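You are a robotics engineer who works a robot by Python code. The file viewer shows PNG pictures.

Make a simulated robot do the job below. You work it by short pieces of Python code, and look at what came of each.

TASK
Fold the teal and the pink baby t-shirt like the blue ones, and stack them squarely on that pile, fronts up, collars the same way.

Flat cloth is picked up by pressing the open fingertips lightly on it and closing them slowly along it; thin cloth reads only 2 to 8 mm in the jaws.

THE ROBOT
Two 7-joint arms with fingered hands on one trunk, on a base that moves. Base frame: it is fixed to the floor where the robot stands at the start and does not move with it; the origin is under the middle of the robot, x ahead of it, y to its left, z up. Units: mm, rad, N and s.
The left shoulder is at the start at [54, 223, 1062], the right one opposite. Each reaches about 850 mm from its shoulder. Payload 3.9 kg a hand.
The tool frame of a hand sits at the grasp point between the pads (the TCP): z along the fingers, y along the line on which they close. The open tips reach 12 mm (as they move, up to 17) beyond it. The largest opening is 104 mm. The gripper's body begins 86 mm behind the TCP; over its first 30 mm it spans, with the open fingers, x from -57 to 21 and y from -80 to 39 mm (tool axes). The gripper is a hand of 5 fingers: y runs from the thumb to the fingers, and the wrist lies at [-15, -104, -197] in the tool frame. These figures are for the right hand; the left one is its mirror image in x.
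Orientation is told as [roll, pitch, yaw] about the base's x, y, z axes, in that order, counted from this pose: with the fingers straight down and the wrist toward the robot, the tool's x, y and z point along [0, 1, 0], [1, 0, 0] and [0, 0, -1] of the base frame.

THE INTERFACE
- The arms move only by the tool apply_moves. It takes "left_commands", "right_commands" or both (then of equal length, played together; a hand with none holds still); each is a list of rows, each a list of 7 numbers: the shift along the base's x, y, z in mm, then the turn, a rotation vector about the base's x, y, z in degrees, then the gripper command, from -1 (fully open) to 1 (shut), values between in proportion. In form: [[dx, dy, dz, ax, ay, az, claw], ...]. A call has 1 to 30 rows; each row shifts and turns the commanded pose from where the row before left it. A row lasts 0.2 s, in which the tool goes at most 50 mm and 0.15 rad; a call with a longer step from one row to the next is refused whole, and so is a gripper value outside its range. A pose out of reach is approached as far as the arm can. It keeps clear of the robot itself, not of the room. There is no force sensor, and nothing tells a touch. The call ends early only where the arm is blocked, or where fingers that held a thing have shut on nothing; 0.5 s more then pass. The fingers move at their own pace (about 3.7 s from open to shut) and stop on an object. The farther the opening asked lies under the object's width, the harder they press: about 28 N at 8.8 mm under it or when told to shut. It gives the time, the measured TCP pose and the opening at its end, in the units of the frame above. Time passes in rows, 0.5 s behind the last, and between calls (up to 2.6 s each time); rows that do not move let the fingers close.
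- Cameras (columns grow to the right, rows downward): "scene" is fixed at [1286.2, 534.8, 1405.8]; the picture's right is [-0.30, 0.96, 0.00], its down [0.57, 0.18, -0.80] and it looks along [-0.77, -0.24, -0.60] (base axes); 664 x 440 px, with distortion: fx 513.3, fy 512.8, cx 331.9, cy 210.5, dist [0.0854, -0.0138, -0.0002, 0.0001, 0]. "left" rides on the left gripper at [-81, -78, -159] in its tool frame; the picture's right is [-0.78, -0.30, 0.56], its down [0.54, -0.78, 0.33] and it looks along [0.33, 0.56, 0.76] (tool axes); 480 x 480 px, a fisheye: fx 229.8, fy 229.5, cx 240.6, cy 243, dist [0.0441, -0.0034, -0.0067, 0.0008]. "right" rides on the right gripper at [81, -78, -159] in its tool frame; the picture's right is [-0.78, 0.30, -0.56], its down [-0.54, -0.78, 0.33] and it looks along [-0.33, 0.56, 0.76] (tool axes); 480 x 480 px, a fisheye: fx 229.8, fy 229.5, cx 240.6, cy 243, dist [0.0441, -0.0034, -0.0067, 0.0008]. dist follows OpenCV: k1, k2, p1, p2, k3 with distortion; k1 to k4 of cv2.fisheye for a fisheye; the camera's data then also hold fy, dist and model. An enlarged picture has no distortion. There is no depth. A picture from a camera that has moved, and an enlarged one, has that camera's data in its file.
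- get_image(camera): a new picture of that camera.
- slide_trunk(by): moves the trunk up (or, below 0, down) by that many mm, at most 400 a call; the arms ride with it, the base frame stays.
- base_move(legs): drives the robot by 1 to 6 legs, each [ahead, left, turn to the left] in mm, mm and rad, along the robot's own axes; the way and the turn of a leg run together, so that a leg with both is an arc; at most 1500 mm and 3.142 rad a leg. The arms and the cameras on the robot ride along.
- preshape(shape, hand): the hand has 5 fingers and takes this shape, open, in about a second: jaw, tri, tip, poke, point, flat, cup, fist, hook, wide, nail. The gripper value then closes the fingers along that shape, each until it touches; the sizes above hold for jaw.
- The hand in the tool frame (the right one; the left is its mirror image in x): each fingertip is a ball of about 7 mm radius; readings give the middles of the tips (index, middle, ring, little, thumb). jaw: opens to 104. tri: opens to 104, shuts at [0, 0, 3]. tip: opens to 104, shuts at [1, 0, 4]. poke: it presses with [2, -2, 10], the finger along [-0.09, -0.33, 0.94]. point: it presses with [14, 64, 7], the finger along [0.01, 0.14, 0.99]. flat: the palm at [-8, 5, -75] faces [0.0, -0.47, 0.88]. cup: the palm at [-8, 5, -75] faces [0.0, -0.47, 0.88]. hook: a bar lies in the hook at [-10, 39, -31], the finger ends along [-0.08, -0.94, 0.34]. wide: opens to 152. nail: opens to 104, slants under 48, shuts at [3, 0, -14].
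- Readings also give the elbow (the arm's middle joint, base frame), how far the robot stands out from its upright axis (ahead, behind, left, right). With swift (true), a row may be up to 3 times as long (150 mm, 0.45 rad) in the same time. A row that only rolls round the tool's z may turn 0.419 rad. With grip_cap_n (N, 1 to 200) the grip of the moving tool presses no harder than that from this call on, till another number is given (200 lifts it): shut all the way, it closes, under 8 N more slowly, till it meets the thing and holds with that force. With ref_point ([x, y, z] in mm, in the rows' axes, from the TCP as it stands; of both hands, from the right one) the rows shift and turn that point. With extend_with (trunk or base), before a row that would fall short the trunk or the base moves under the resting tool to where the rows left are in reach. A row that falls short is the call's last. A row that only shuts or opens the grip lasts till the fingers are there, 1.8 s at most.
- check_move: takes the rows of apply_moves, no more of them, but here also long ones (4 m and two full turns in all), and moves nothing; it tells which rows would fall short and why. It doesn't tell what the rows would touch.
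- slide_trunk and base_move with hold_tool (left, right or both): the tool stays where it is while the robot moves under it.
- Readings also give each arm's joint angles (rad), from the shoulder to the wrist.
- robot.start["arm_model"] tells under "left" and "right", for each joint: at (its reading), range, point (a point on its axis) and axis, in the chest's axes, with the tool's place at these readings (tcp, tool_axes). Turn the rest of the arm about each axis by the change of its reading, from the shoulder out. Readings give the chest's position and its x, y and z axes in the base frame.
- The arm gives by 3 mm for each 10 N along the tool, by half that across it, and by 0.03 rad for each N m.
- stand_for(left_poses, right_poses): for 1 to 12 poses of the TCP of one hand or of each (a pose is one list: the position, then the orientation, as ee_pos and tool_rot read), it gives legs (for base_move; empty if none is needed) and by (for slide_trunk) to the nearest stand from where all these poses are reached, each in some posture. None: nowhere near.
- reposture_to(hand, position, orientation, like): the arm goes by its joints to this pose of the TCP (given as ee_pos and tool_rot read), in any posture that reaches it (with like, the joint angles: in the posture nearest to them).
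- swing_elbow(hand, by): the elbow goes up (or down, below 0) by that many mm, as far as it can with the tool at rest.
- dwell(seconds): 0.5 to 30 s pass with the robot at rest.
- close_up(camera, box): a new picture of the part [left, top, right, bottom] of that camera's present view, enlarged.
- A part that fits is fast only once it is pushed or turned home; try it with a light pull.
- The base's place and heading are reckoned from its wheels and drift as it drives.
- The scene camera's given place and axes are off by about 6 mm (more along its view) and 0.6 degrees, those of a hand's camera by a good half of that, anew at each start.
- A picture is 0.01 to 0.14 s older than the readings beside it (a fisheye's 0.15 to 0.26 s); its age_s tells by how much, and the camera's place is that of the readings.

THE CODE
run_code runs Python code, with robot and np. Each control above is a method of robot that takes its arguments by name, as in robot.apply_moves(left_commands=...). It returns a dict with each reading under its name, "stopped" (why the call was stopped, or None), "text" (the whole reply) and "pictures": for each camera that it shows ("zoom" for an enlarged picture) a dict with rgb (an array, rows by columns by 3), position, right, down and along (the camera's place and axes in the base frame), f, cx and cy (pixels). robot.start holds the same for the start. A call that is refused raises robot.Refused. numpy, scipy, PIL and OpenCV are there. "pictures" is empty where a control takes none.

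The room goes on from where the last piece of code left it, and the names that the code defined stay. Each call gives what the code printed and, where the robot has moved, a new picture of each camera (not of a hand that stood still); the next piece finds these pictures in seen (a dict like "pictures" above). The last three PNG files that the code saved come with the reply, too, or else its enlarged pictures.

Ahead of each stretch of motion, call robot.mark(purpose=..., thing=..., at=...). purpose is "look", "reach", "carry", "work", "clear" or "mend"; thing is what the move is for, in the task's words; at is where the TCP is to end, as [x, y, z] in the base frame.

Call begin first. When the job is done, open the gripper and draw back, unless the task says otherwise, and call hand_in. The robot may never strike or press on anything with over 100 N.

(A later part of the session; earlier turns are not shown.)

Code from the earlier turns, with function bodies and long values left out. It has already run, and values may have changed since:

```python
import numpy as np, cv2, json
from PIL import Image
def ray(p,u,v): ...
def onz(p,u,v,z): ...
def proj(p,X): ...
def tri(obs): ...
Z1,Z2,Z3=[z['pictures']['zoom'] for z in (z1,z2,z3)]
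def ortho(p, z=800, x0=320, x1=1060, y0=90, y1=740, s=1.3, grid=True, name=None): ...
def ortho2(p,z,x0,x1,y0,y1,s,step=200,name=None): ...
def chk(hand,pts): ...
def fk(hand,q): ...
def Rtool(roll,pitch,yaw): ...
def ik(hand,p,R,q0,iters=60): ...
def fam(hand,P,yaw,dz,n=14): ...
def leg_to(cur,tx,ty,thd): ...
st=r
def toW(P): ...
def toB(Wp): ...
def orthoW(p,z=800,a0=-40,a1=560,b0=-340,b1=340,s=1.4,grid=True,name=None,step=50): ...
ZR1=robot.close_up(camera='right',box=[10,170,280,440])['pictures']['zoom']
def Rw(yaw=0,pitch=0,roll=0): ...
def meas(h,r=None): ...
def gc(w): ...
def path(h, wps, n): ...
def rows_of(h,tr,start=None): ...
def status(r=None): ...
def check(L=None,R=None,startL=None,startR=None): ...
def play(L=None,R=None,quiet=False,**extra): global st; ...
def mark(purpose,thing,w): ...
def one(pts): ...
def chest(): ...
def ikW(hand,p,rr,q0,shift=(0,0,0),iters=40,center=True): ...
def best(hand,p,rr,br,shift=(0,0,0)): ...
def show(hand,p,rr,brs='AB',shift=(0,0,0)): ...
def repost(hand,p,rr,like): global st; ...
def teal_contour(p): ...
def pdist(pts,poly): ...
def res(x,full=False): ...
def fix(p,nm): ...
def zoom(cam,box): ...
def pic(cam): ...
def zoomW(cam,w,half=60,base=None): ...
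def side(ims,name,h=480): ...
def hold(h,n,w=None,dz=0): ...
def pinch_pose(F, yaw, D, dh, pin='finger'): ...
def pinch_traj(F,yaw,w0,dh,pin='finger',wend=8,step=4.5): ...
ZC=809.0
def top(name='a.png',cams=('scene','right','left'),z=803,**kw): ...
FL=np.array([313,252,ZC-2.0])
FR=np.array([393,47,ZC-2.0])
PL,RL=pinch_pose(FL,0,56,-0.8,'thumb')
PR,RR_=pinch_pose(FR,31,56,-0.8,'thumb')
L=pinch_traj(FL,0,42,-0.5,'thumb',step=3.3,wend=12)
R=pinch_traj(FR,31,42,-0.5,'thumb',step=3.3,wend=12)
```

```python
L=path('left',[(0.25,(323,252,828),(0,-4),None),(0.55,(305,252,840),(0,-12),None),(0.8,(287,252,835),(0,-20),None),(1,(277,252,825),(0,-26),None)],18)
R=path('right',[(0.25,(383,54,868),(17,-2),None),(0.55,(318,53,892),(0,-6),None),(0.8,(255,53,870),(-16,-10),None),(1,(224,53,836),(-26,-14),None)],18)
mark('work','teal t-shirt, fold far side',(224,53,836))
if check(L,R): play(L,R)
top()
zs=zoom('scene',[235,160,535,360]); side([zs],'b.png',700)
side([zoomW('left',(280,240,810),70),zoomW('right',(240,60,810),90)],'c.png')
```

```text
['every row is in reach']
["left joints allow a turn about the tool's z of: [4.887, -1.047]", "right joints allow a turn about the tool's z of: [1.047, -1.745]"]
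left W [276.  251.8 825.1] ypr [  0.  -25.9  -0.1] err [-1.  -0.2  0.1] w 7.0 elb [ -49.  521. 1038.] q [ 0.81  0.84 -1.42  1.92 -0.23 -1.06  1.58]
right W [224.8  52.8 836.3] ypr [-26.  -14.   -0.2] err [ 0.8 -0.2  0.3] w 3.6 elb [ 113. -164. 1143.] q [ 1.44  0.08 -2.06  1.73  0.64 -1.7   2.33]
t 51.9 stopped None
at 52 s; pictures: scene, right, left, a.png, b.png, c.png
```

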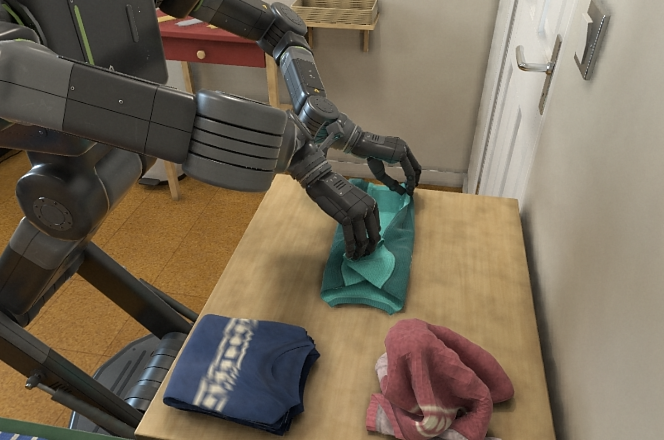

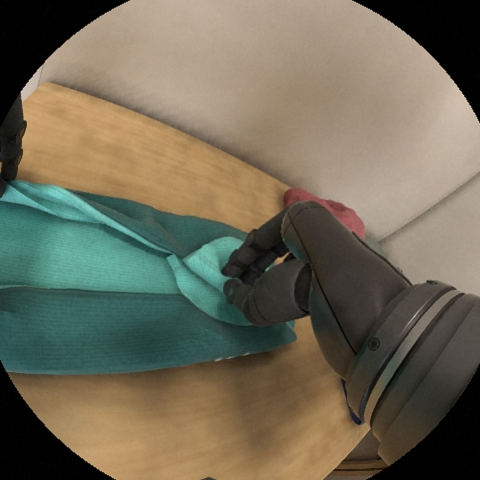

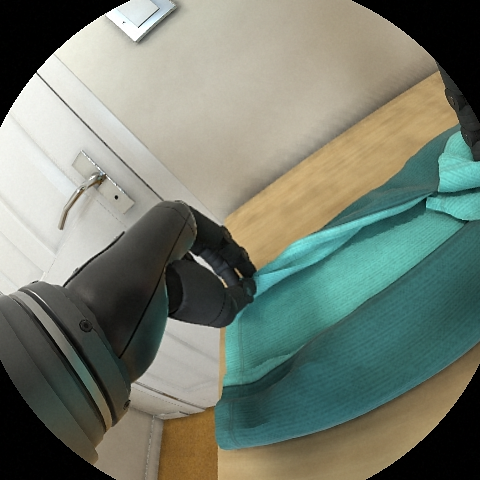

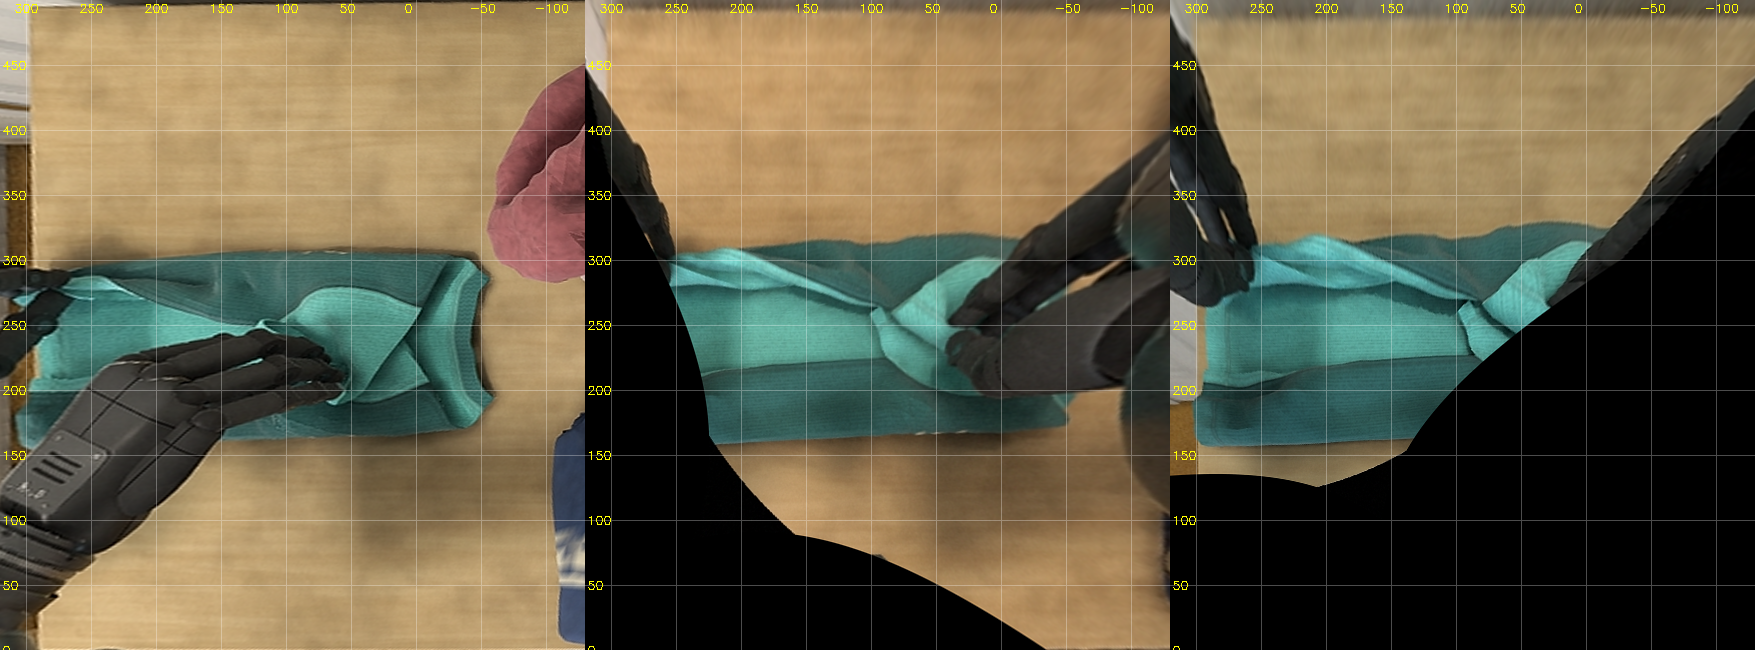

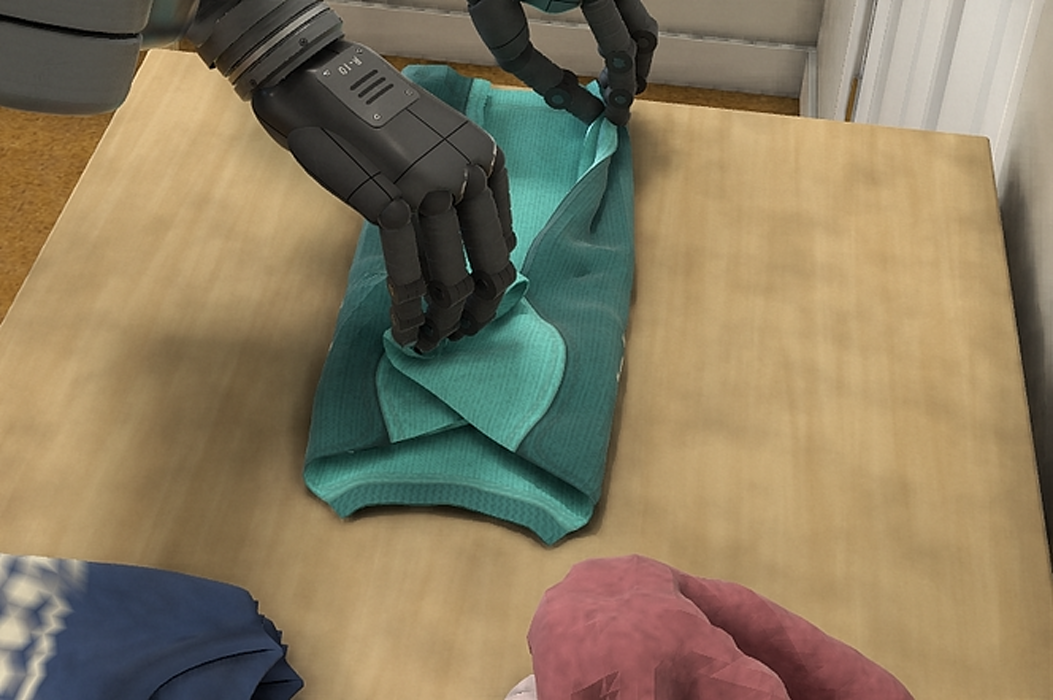

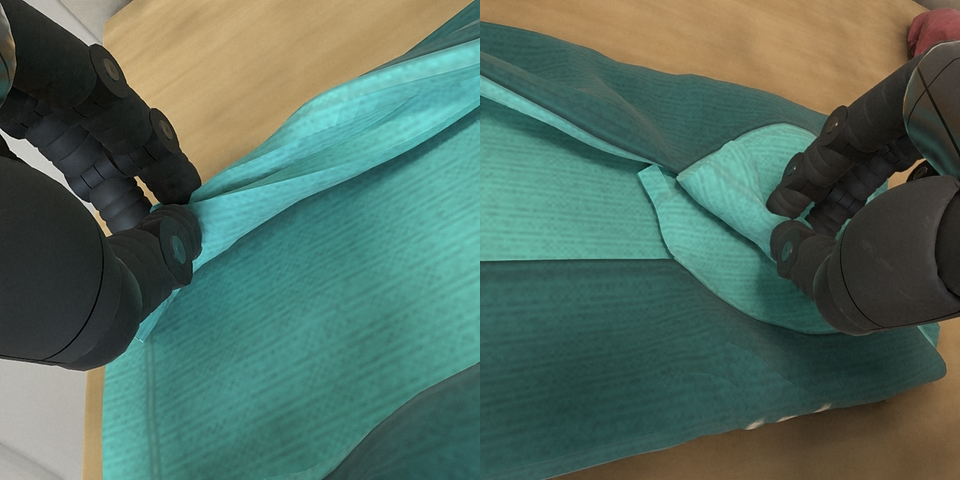

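```python
L=path('left',[(0.35,(264,252,827),(0,-12),28),(0.55,(240,250,836),(0,-6),36),(0.75,(240,220,875),(-14,0),42),(1,(260,160,905),(-36,0),42)],18)
R=path('right',[(0.35,(213,59,838),(-26,-6),28),(0.55,(195,62,856),(-20,-2),36),(0.75,(185,35,885),(0,0),42),(1,(183,-15,905),(26,0),42)],18)
mark('clear','teal t-shirt, far side',(183,-15,905))
if check(L,R): play(L,R)
top()
zs=zoom('scene',[235,160,535,360]); side([zs],'b.png',700)
```

```text
['every row is in reach']
["left joints allow a turn about the tool's z of: [3.142, -2.618]", "right joints allow a turn about the tool's z of: [1.92, -0.524]"]
left W [260.  159.6 905.2] ypr [-36.    0.3   0. ] err [ 0.  -0.4  0.2] w 40.7 elb [  30.  493. 1120.] q [ 1.27  0.72 -1.46  1.84  0.97 -0.98  0.58]
right W [183.6 -15.5 905.1] ypr [26.2 -0.1  0.2] err [ 0.6 -0.5  0.1] w 41.4 elb [  56. -345. 1237.] q [ 1.77  0.67 -2.13  2.17  0.7  -0.9   1.44]
t 56.0 stopped None
at 56 s; pictures: scene, right, left, a.png, b.png
```

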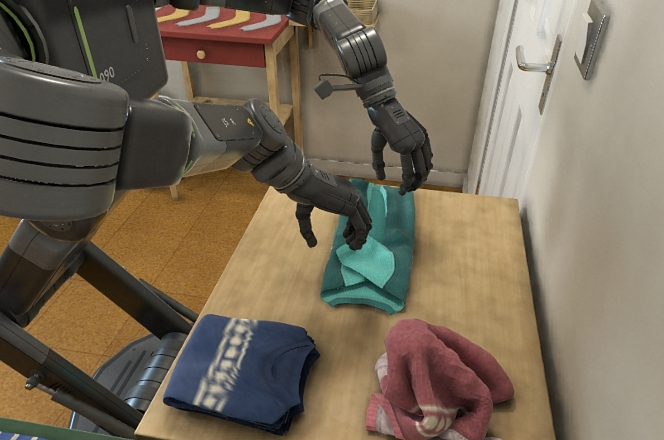

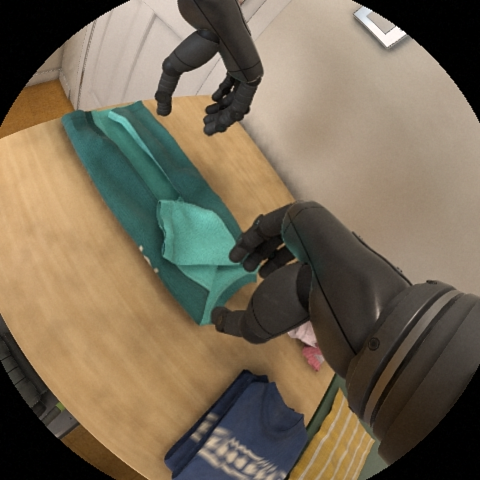

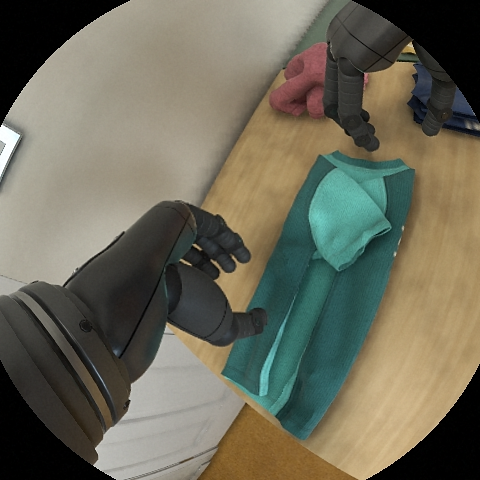

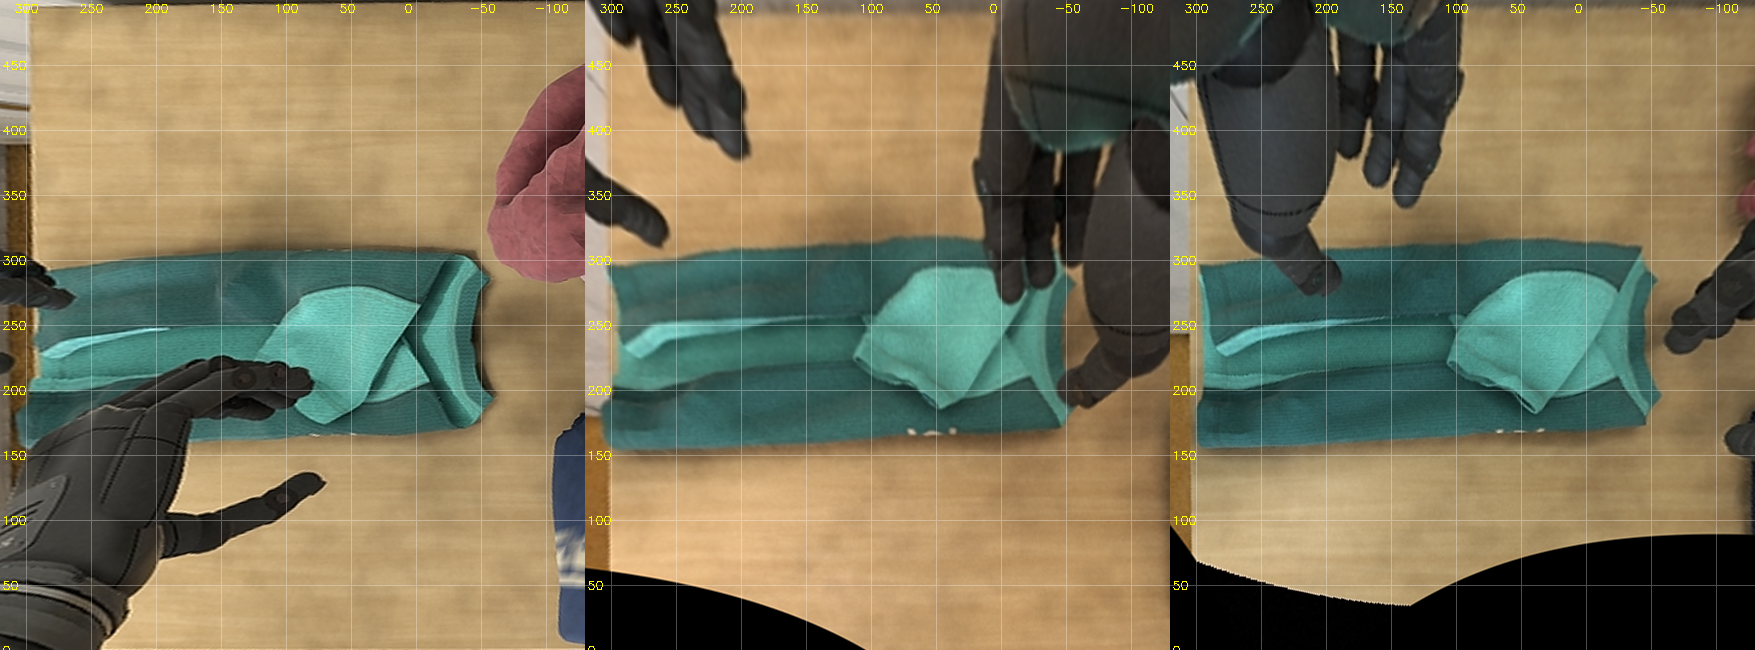

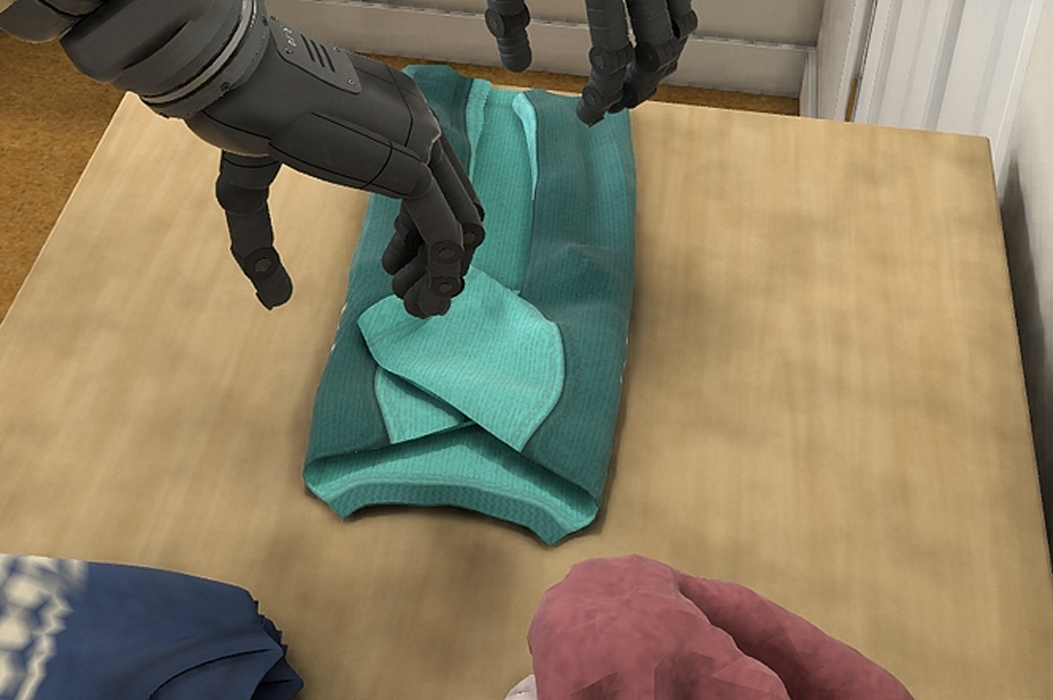

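```python
def pinch_traj(F,yaw,w0,dh,pin='finger',wend=12,step=3.3):
    tr=[]; n=max(1,int((w0-wend)//step))
    for w in np.linspace(w0,wend,n+1)[1:]:
        P,R=pinch_pose(F,yaw,w+14,dh,pin); tr.append((P,R,gc(w)))
    ty=Rw(yaw).apply([1,0,0]); sh=ty*(3 if pin=='finger' else -8)
    tr+=[(P+sh*0.5,R,1.0),(P+sh,R,1.0),(P+sh,R,1.0)]
    return tr
FL=np.array([289,-11,ZC-1.5]); FR=np.array([184,-12,ZC-1.5])
PL,RL=pinch_pose(FL,-88,58,0,'thumb'); PR,RR_=pinch_pose(FR,88,58,1.0,'finger')
L=path('left',[(0.45,(283,25,895),(-68,0),44),(0.8,PL+[0,0,36],RL,44),(1,PL,RL,44)],15); R=path('right',[(0.45,(184,-35,885),(66,0),44),(0.8,PR+[0,0,36],RR_,44),(1,PR,RR_,44)],15)
L+=[L[-1]]; R+=[R[-1]]
ok=check(L,R)
# and the fold itself
L2=one([(PL+[0,0,36],(-88,)),(PL,(-88,)),((287,20,895),(-88,-5)),((283,129,940),(-88,-12)),((277,270,840),(-88,-25))])
R2=one([(PR+[0,0,36],(88,)),(PR,(88,)),((182,20,895),(88,5)),((178,129,940),(88,12)),((172,270,840),(88,25))])
check(L2,R2)
R2=one([(PR+[0,0,36],(88,)),(PR,(88,)),((182,20,895),(88,5)),((178,129,940),(88,5)),((172,270,840),(88,5))])
check(L2,R2)
```

```text
['every row is in reach']
['every row is in reach']
['every row is in reach']
at 56 s; pictures: scene
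```

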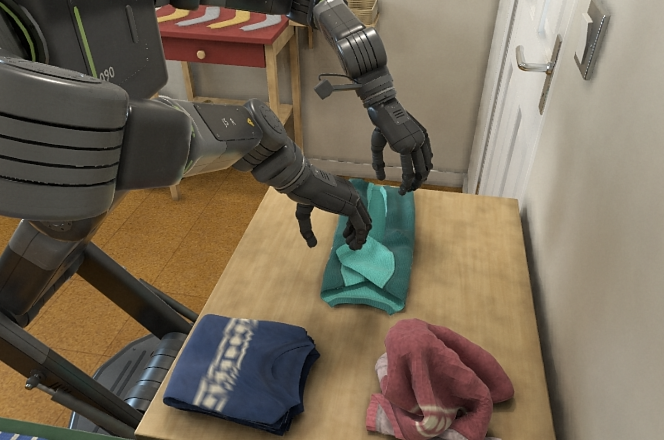

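```python
mark('reach','teal t-shirt, shoulders',PR)
play(L,R,grip_cap_n=15)
print(st['left_fingertips'],st['right_fingertips'])
side([zoomW('left',PL-[0,0,8],60),zoomW('right',PR-[0,0,8],60)],'a.png')
side([zoomW('scene',(240,-40,820),55)],'b.png',600)
```

```text
["left joints allow a turn about the tool's z of: [0.349, -1.745]", "right joints allow a turn about the tool's z of: [0.175, -1.571]"]
left W [290.  -42.2 814. ] ypr [-88.   -0.5   0. ] err [-0.  -2.3  2.8] w 43.5 elb [  85.  271. 1066.] q [ 1.16 -0.   -1.38  0.83  1.63 -0.96 -0.92]
right W [183.7 -41.7 813.6] ypr [88.1 -2.3  0. ] err [ 0.7 -0.7  2.9] w 43.3 elb [  37. -367. 1154.] q [ 1.44  0.76 -1.98  1.69  2.02 -0.56 -0.99]
t 59.7 stopped None
[[-6.0, 28.8, 3.5], [10.8, 29.2, 4.2], [27.9, 28.8, 0.4], [43.3, 31.0, -12.2], [0.4, -30.1, 3.9]] [[6.2, 27.9, 3.6], [-10.8, 28.3, 3.2], [-26.5, 29.5, 0.6], [-43.3, 31.6, -11.6], [-0.3, -30.4, 2.8]]
at 60 s; pictures: scene, right, left, a.png, b.png
```

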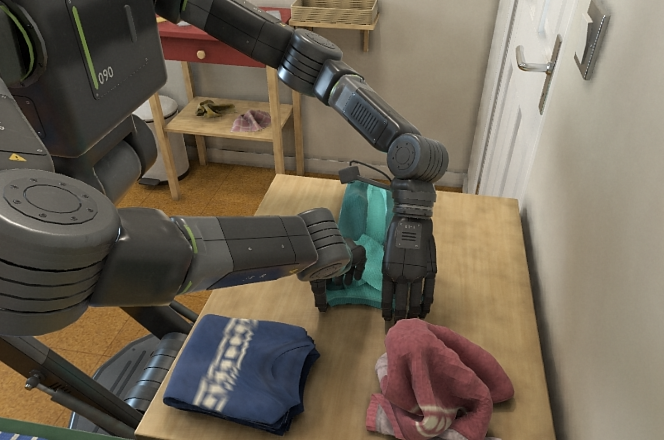

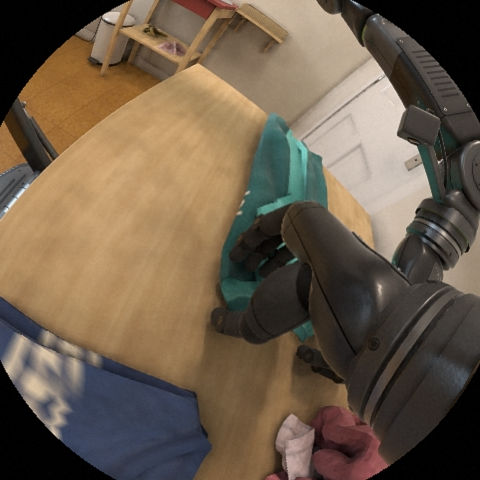

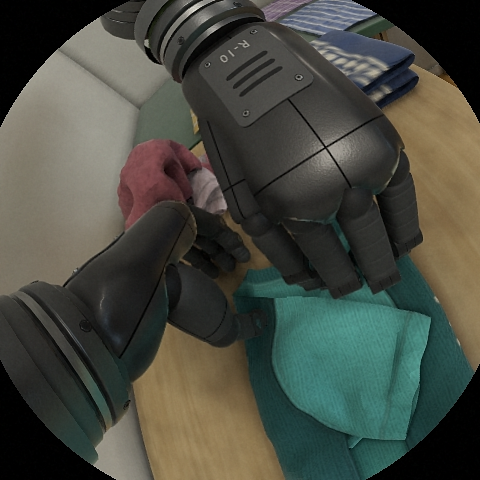

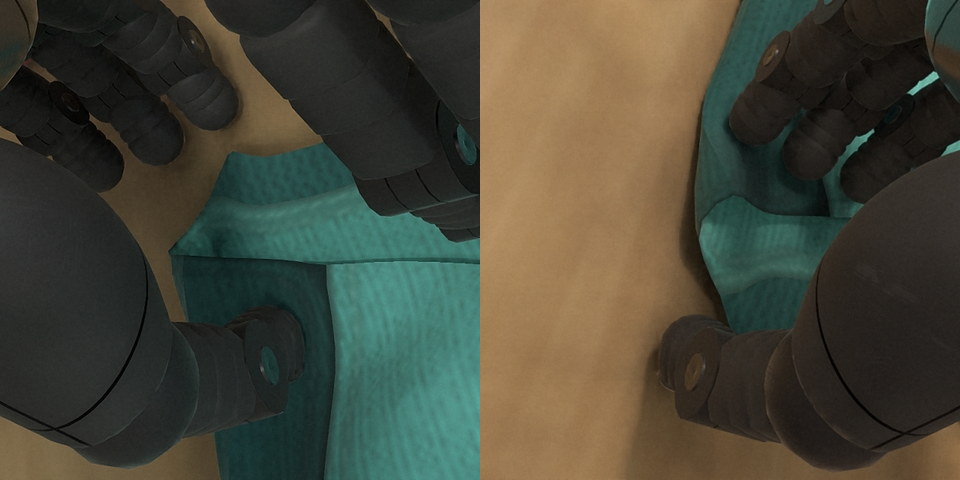

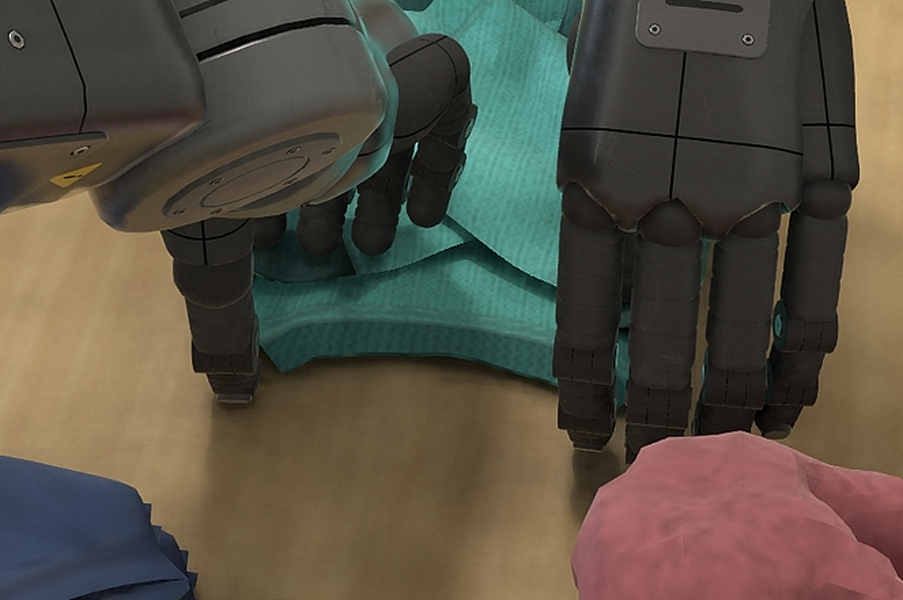

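```python
L=pinch_traj(FL,-88,44,0,'thumb'); R=pinch_traj(FR,88,44,0.8,'finger')
mark('work','teal t-shirt, pinch shoulders',R[-1][0])
play(L,R,grip_cap_n=15)
print(st['left_fingertips'],st['right_fingertips'])
side([zoomW('left',L[-1][0]-[0,0,5],60),zoomW('right',R[-1][0]-[0,0,5],60)],'a.png')
side([zoomW('scene',(240,-40,820),55)],'b.png',600)
top('c.png',cams=('scene','right'))
```

```text
["left joints allow a turn about the tool's z of: [0.349, -1.92]", "right joints allow a turn about the tool's z of: [0.175, -1.745]"]
left W [289.3 -17.7 812.9] ypr [-88.   -1.4  -0.3] err [ 0.2 -1.8  1.7] w 9.3 elb [  85.  298. 1064.] q [ 1.16  0.08 -1.39  0.92  1.67 -0.95 -0.92]
right W [185.2 -23.9 813.2] ypr [88.1 -3.7  0.1] err [ 1.5 -1.7  2.4] w 13.7 elb [  45. -358. 1151.] q [ 1.44  0.72 -1.98  1.68  2.04 -0.53 -0.99]
t 62.7 stopped None
[[-6.7, 11.5, 4.0], [10.7, 10.3, 3.3], [28.3, 7.1, 0.1], [43.8, 9.5, -11.8], [-1.2, -3.4, -0.9]] [[6.5, 11.4, 3.7], [-11.0, 12.3, 4.0], [-26.3, 10.1, 0.2], [-42.8, 10.8, -11.9], [2.6, -3.2, -0.9]]
at 63 s; pictures: scene, right, left, a.png, b.png, c.png
```

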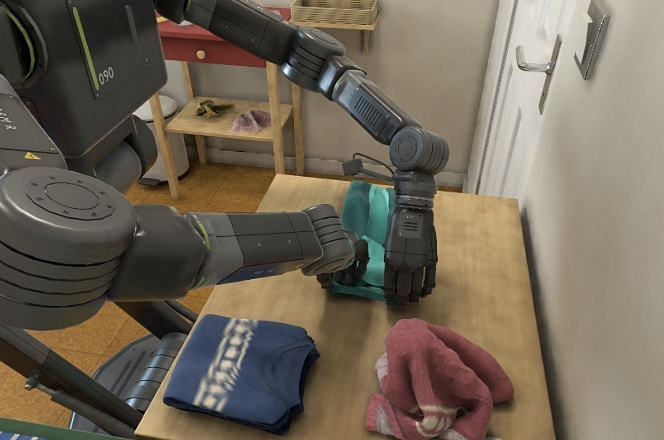

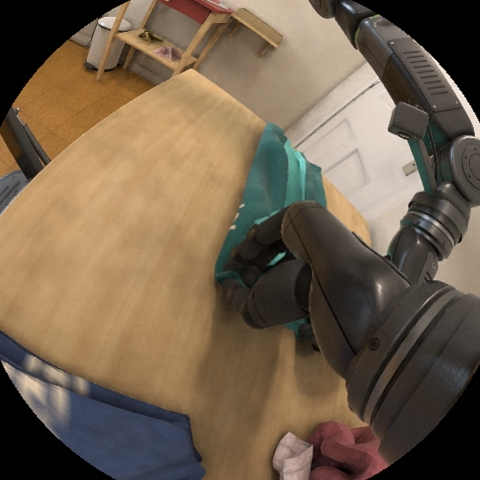

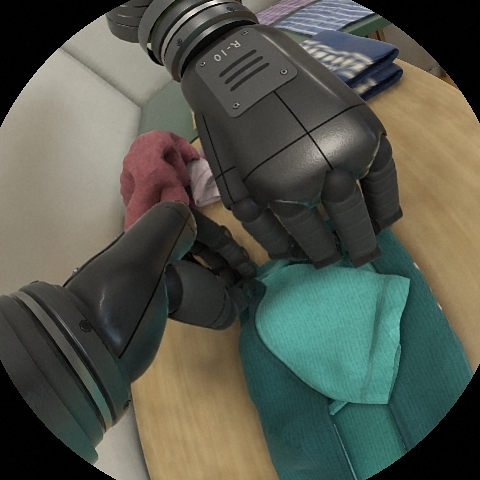

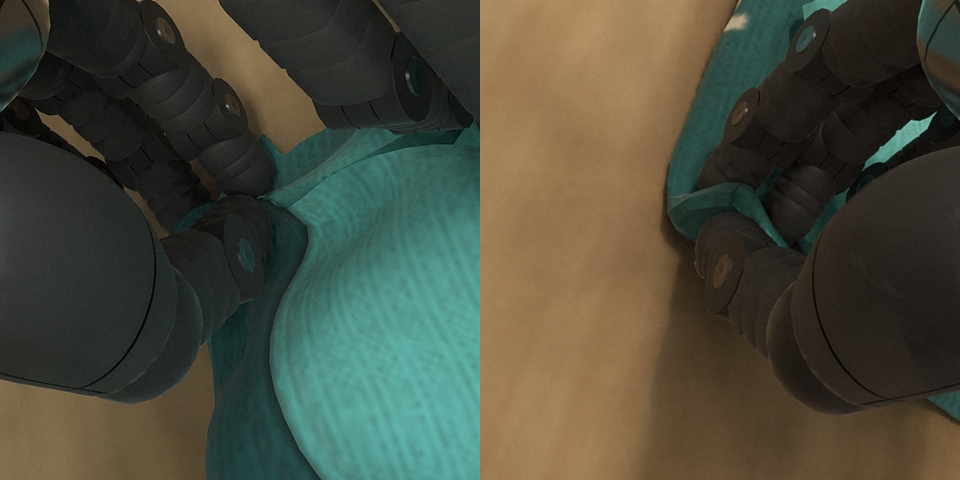

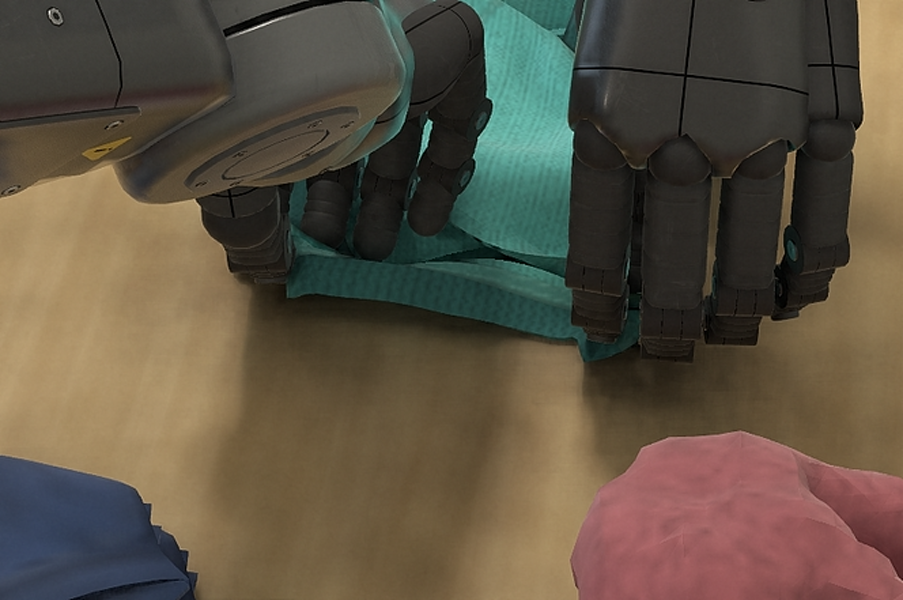

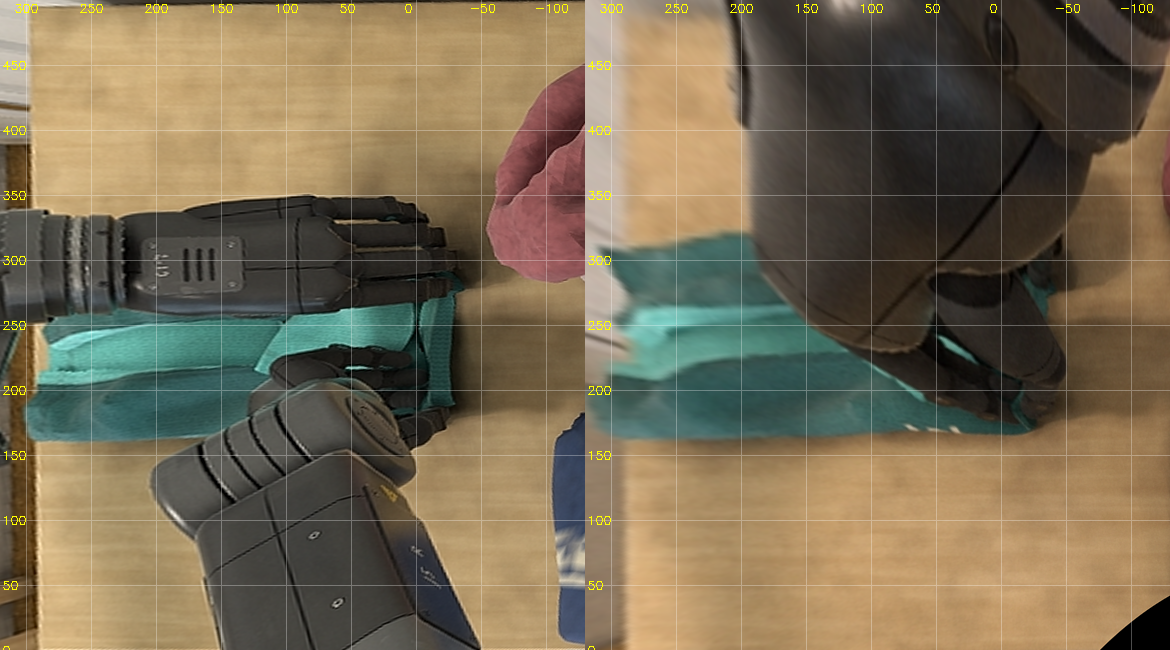

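```python
arc=[(0.18,0,-2,876,0),(0.38,-1,50,925,5),(0.56,-3,125,938,11),(0.74,-5,198,916,17),(0.88,-6,248,872,22),(1,-7,265,840,25)]
L=path('left',[(t,(289+da,b+2,z),(-88,-p),None) for t,da,b,z,p in arc],24)
R=path('right',[(t,(184+da,b-2,z),(88,p),None) for t,da,b,z,p in arc],24)
mark('work','teal t-shirt, fold in half',R[-1][0])
if check(L,R): play(L,R)
top(z=815)
zs=zoom('scene',[235,130,535,330]); side([zs],'b.png',700)
side([zoomW('left',(250,250,820),90),zoomW('right',(200,230,820),90)],'c.png')
```

```text
['every row is in reach']
["left joints allow a turn about the tool's z of: [1.396, -0.873]", "right joints allow a turn about the tool's z of: [1.047, -0.175]"]
left W [282.4 267.8 839.5] ypr [-88.  -24.9  -0. ] err [ 0.4  0.8 -0.5] w 5.9 elb [  -3.  486. 1044.] q [ 0.92  0.69 -1.01  1.    2.21 -1.27 -1.63]
right W [177.9 264.3 839.1] ypr [88.  25.1  0. ] err [ 0.9  1.3 -0.9] w 8.6 elb [  84.  -23. 1140.] q [ 1.41 -0.35 -1.82  0.88  1.62 -1.12 -0.29]
t 68.1 stopped None
at 70 s; pictures: scene, right, left, a.png, b.png, c.png
```

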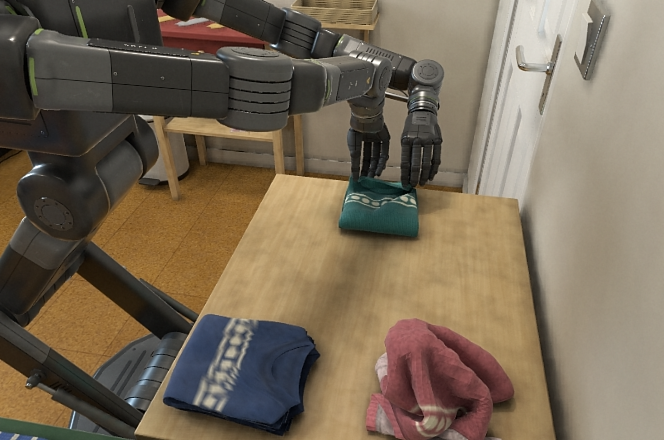

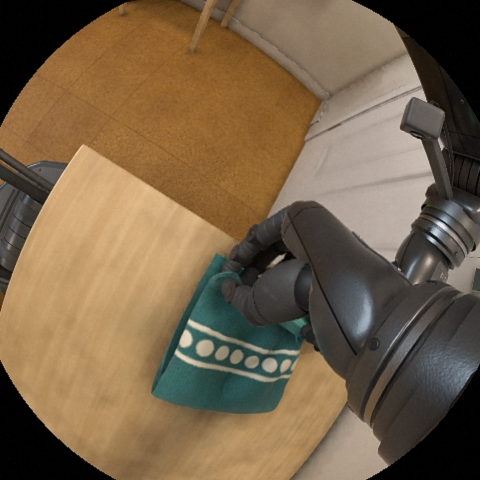

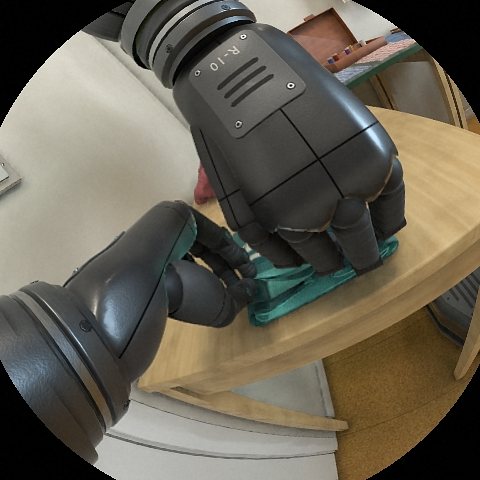

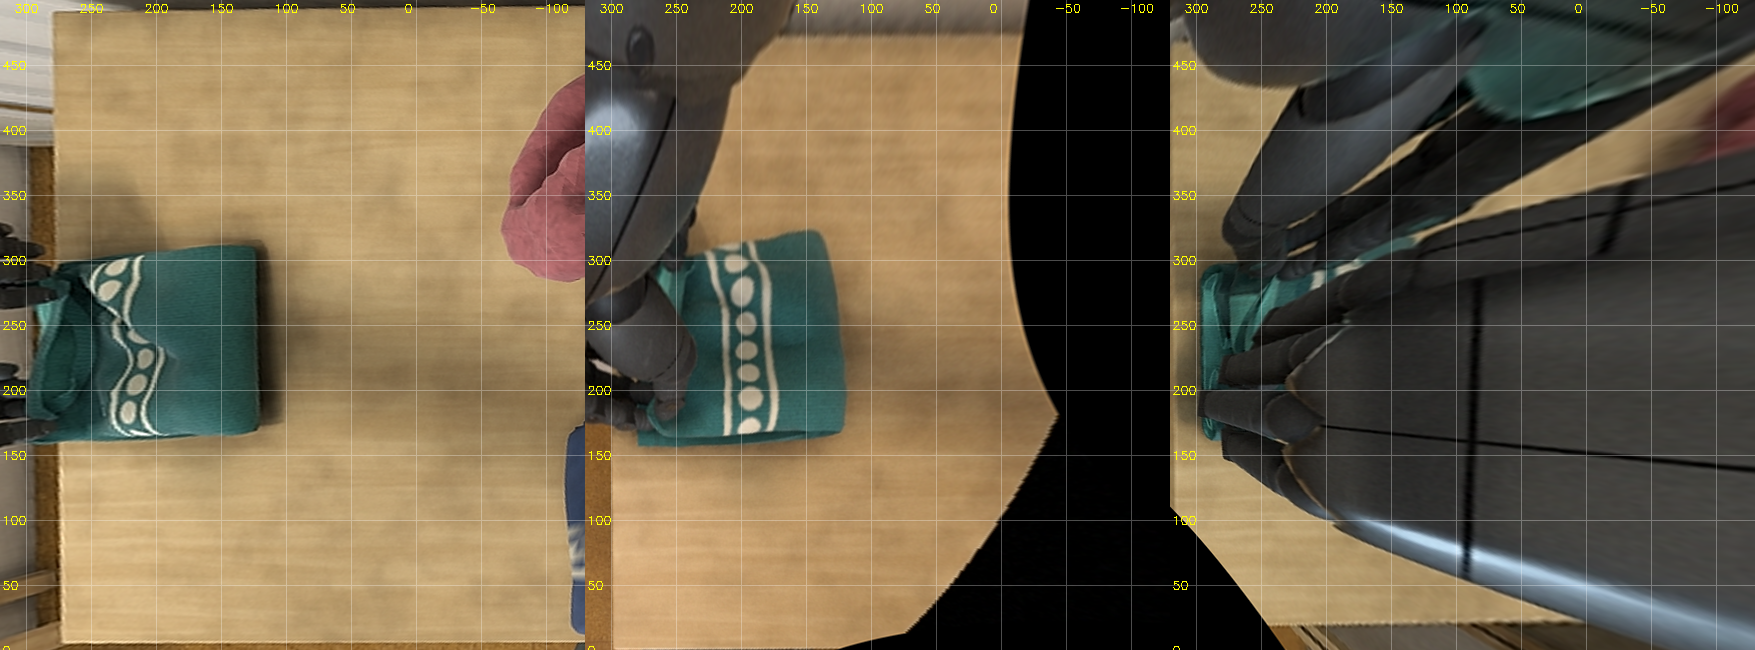

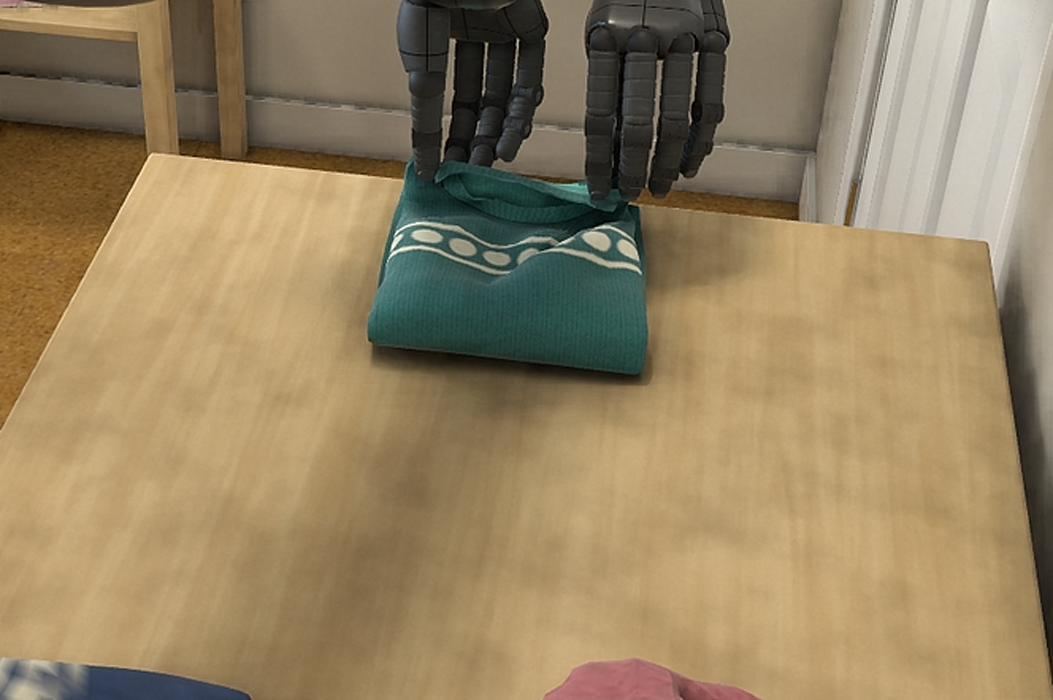

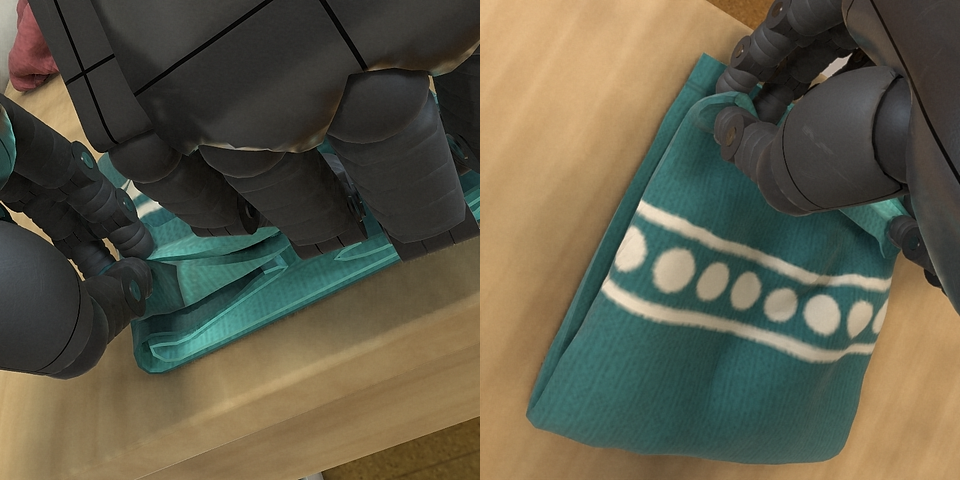

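```python
L=path('left',[(0.3,(282,280,838),(-88,-22),30),(0.5,(282,308,848),(-88,-18),36),(0.7,(280,318,895),(-80,-10),40),(1,(260,320,965),(-55,0),44)],20)
R=path('right',[(0.3,(177,274,838),(88,14),30),(0.5,(177,290,858),(86,2),36),(0.7,(190,262,900),(86,-4),50),(1,(225,165,900),(88,-8),60)],20)
mark('clear','teal t-shirt, shoulders',R[-1][0])
if check(L,R): play(L,R)
top(z=815)
zs=zoom('scene',[235,130,535,330]); side([zs],'b.png',700)
side([zoomW('left',(230,210,820),90),zoomW('right',(230,200,820),90)],'c.png')
```

```text
['every row is in reach']
["left joints allow a turn about the tool's z of: [2.618, -3.142]", "right joints allow a turn about the tool's z of: [3.491, -1.571]"]
left W [260.1 321.  965.3] ypr [-55.1  -0.    0.1] err [0.1 1.  0.3] w 42.8 elb [ -50.  567. 1142.] q [ 1.22  1.06 -1.18  1.71  1.64 -1.05 -0.42]
right W [225.8 165.3 899.6] ypr [88.2 -7.9  0.2] err [ 0.8  0.3 -0.4] w 58.1 elb [  89. -233. 1086.] q [ 1.22  0.3  -1.4   1.45  1.59 -0.88 -0.55]
t 74.1 stopped None
at 74 s; pictures: scene, right, left, a.png, b.png, c.png
```

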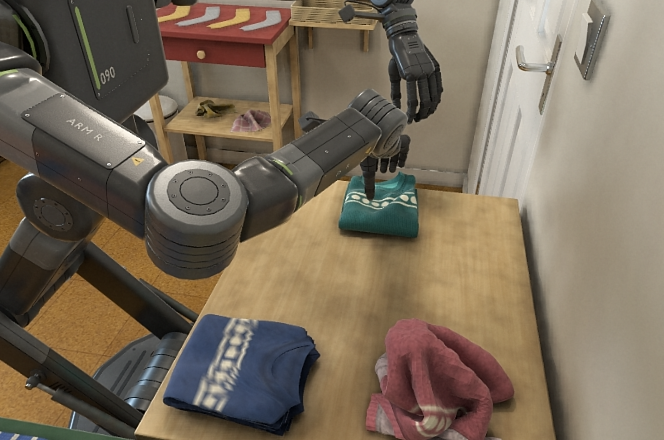

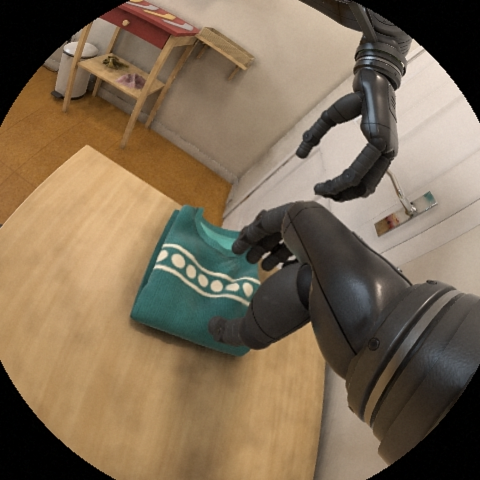

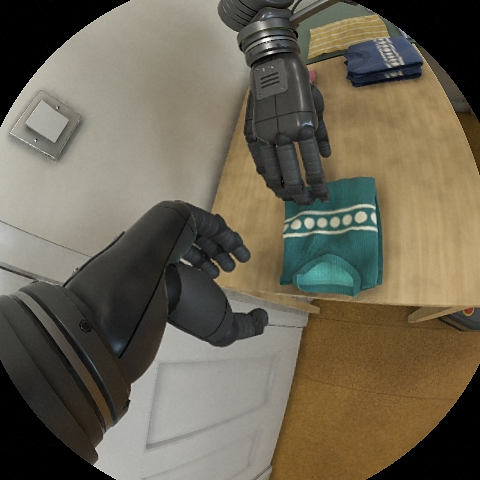

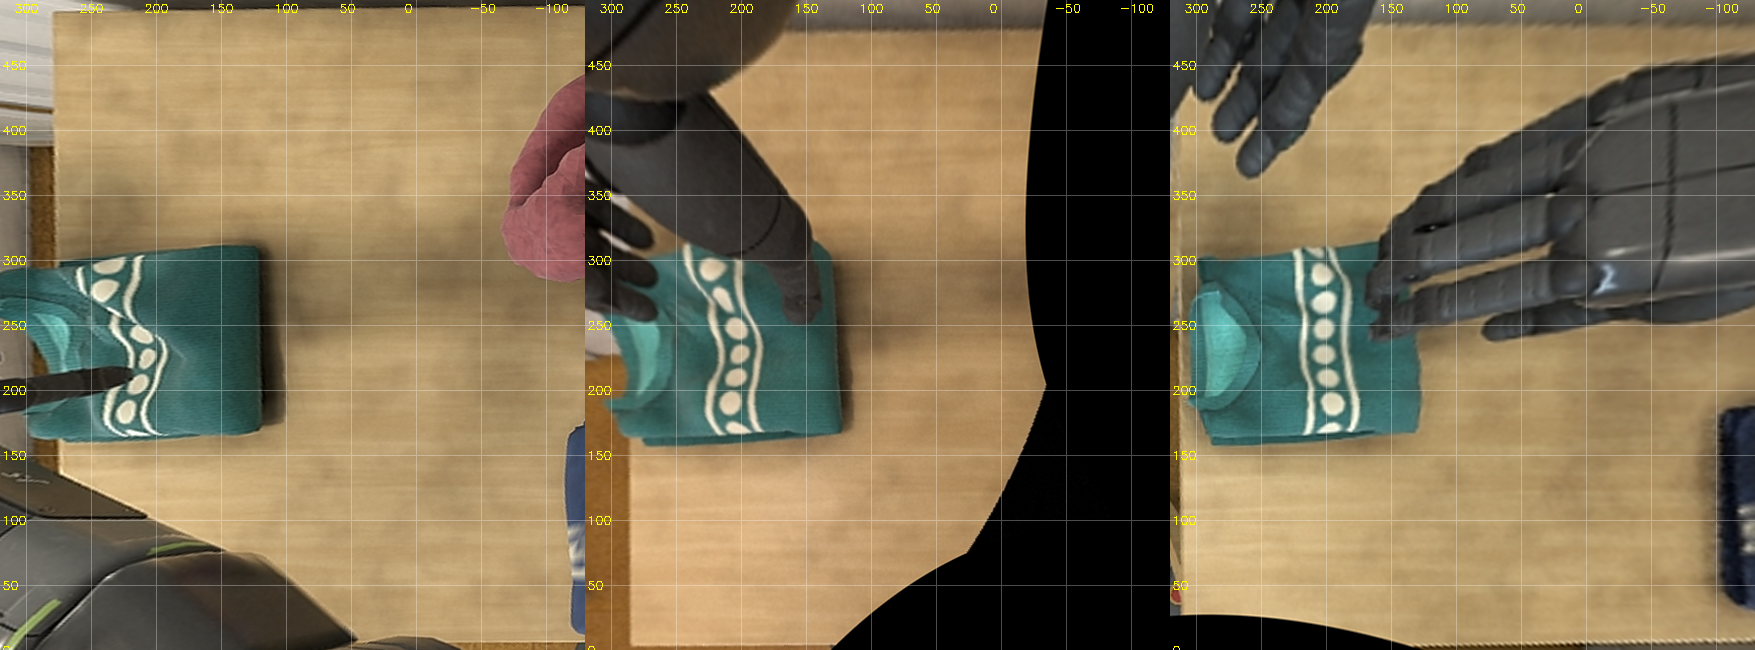

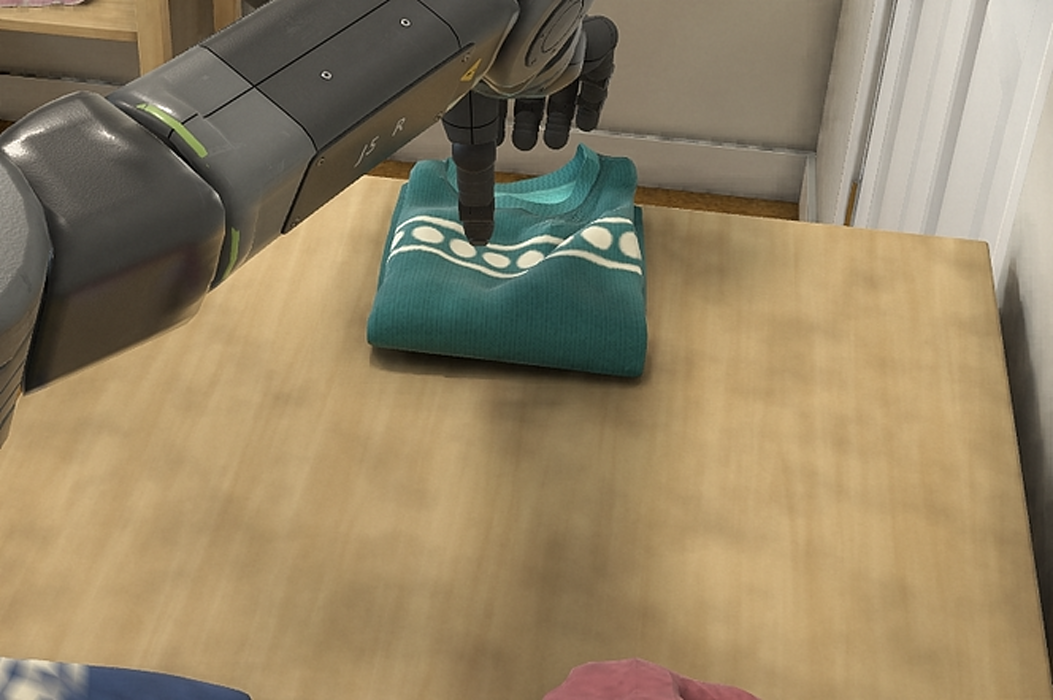

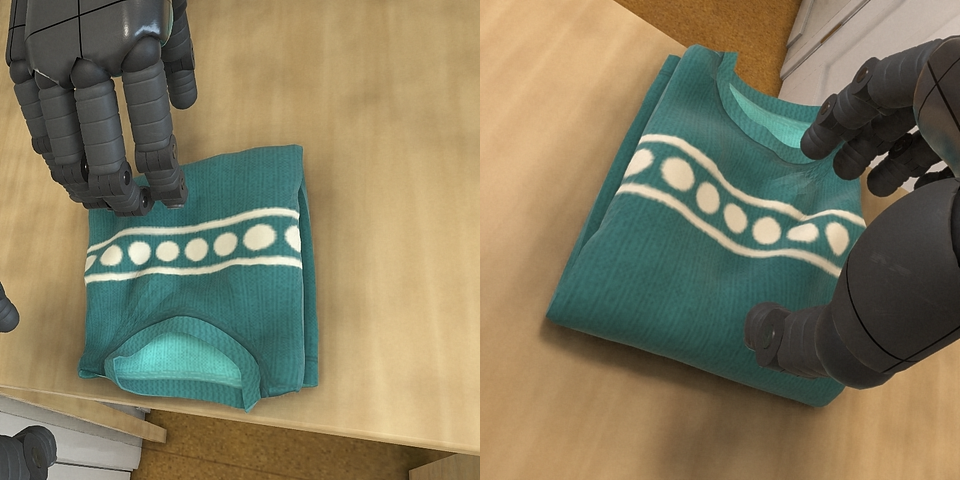

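```python
Z1f=fix(Z1,'scene'); ZR1f=fix(ZR1,'right'); zl=zoomW('left',(110,-205,830),50)
ims=[]
for z in(825,838):
    ims.append(np.hstack([orthoW(p,z,-10,230,-320,-100,s=2.2,step=20) for p in(Z1f,ZR1f,zl)]))
Image.fromarray(np.vstack(ims)).save('a.png')
```

```text
at 74 s; pictures: a.png
```

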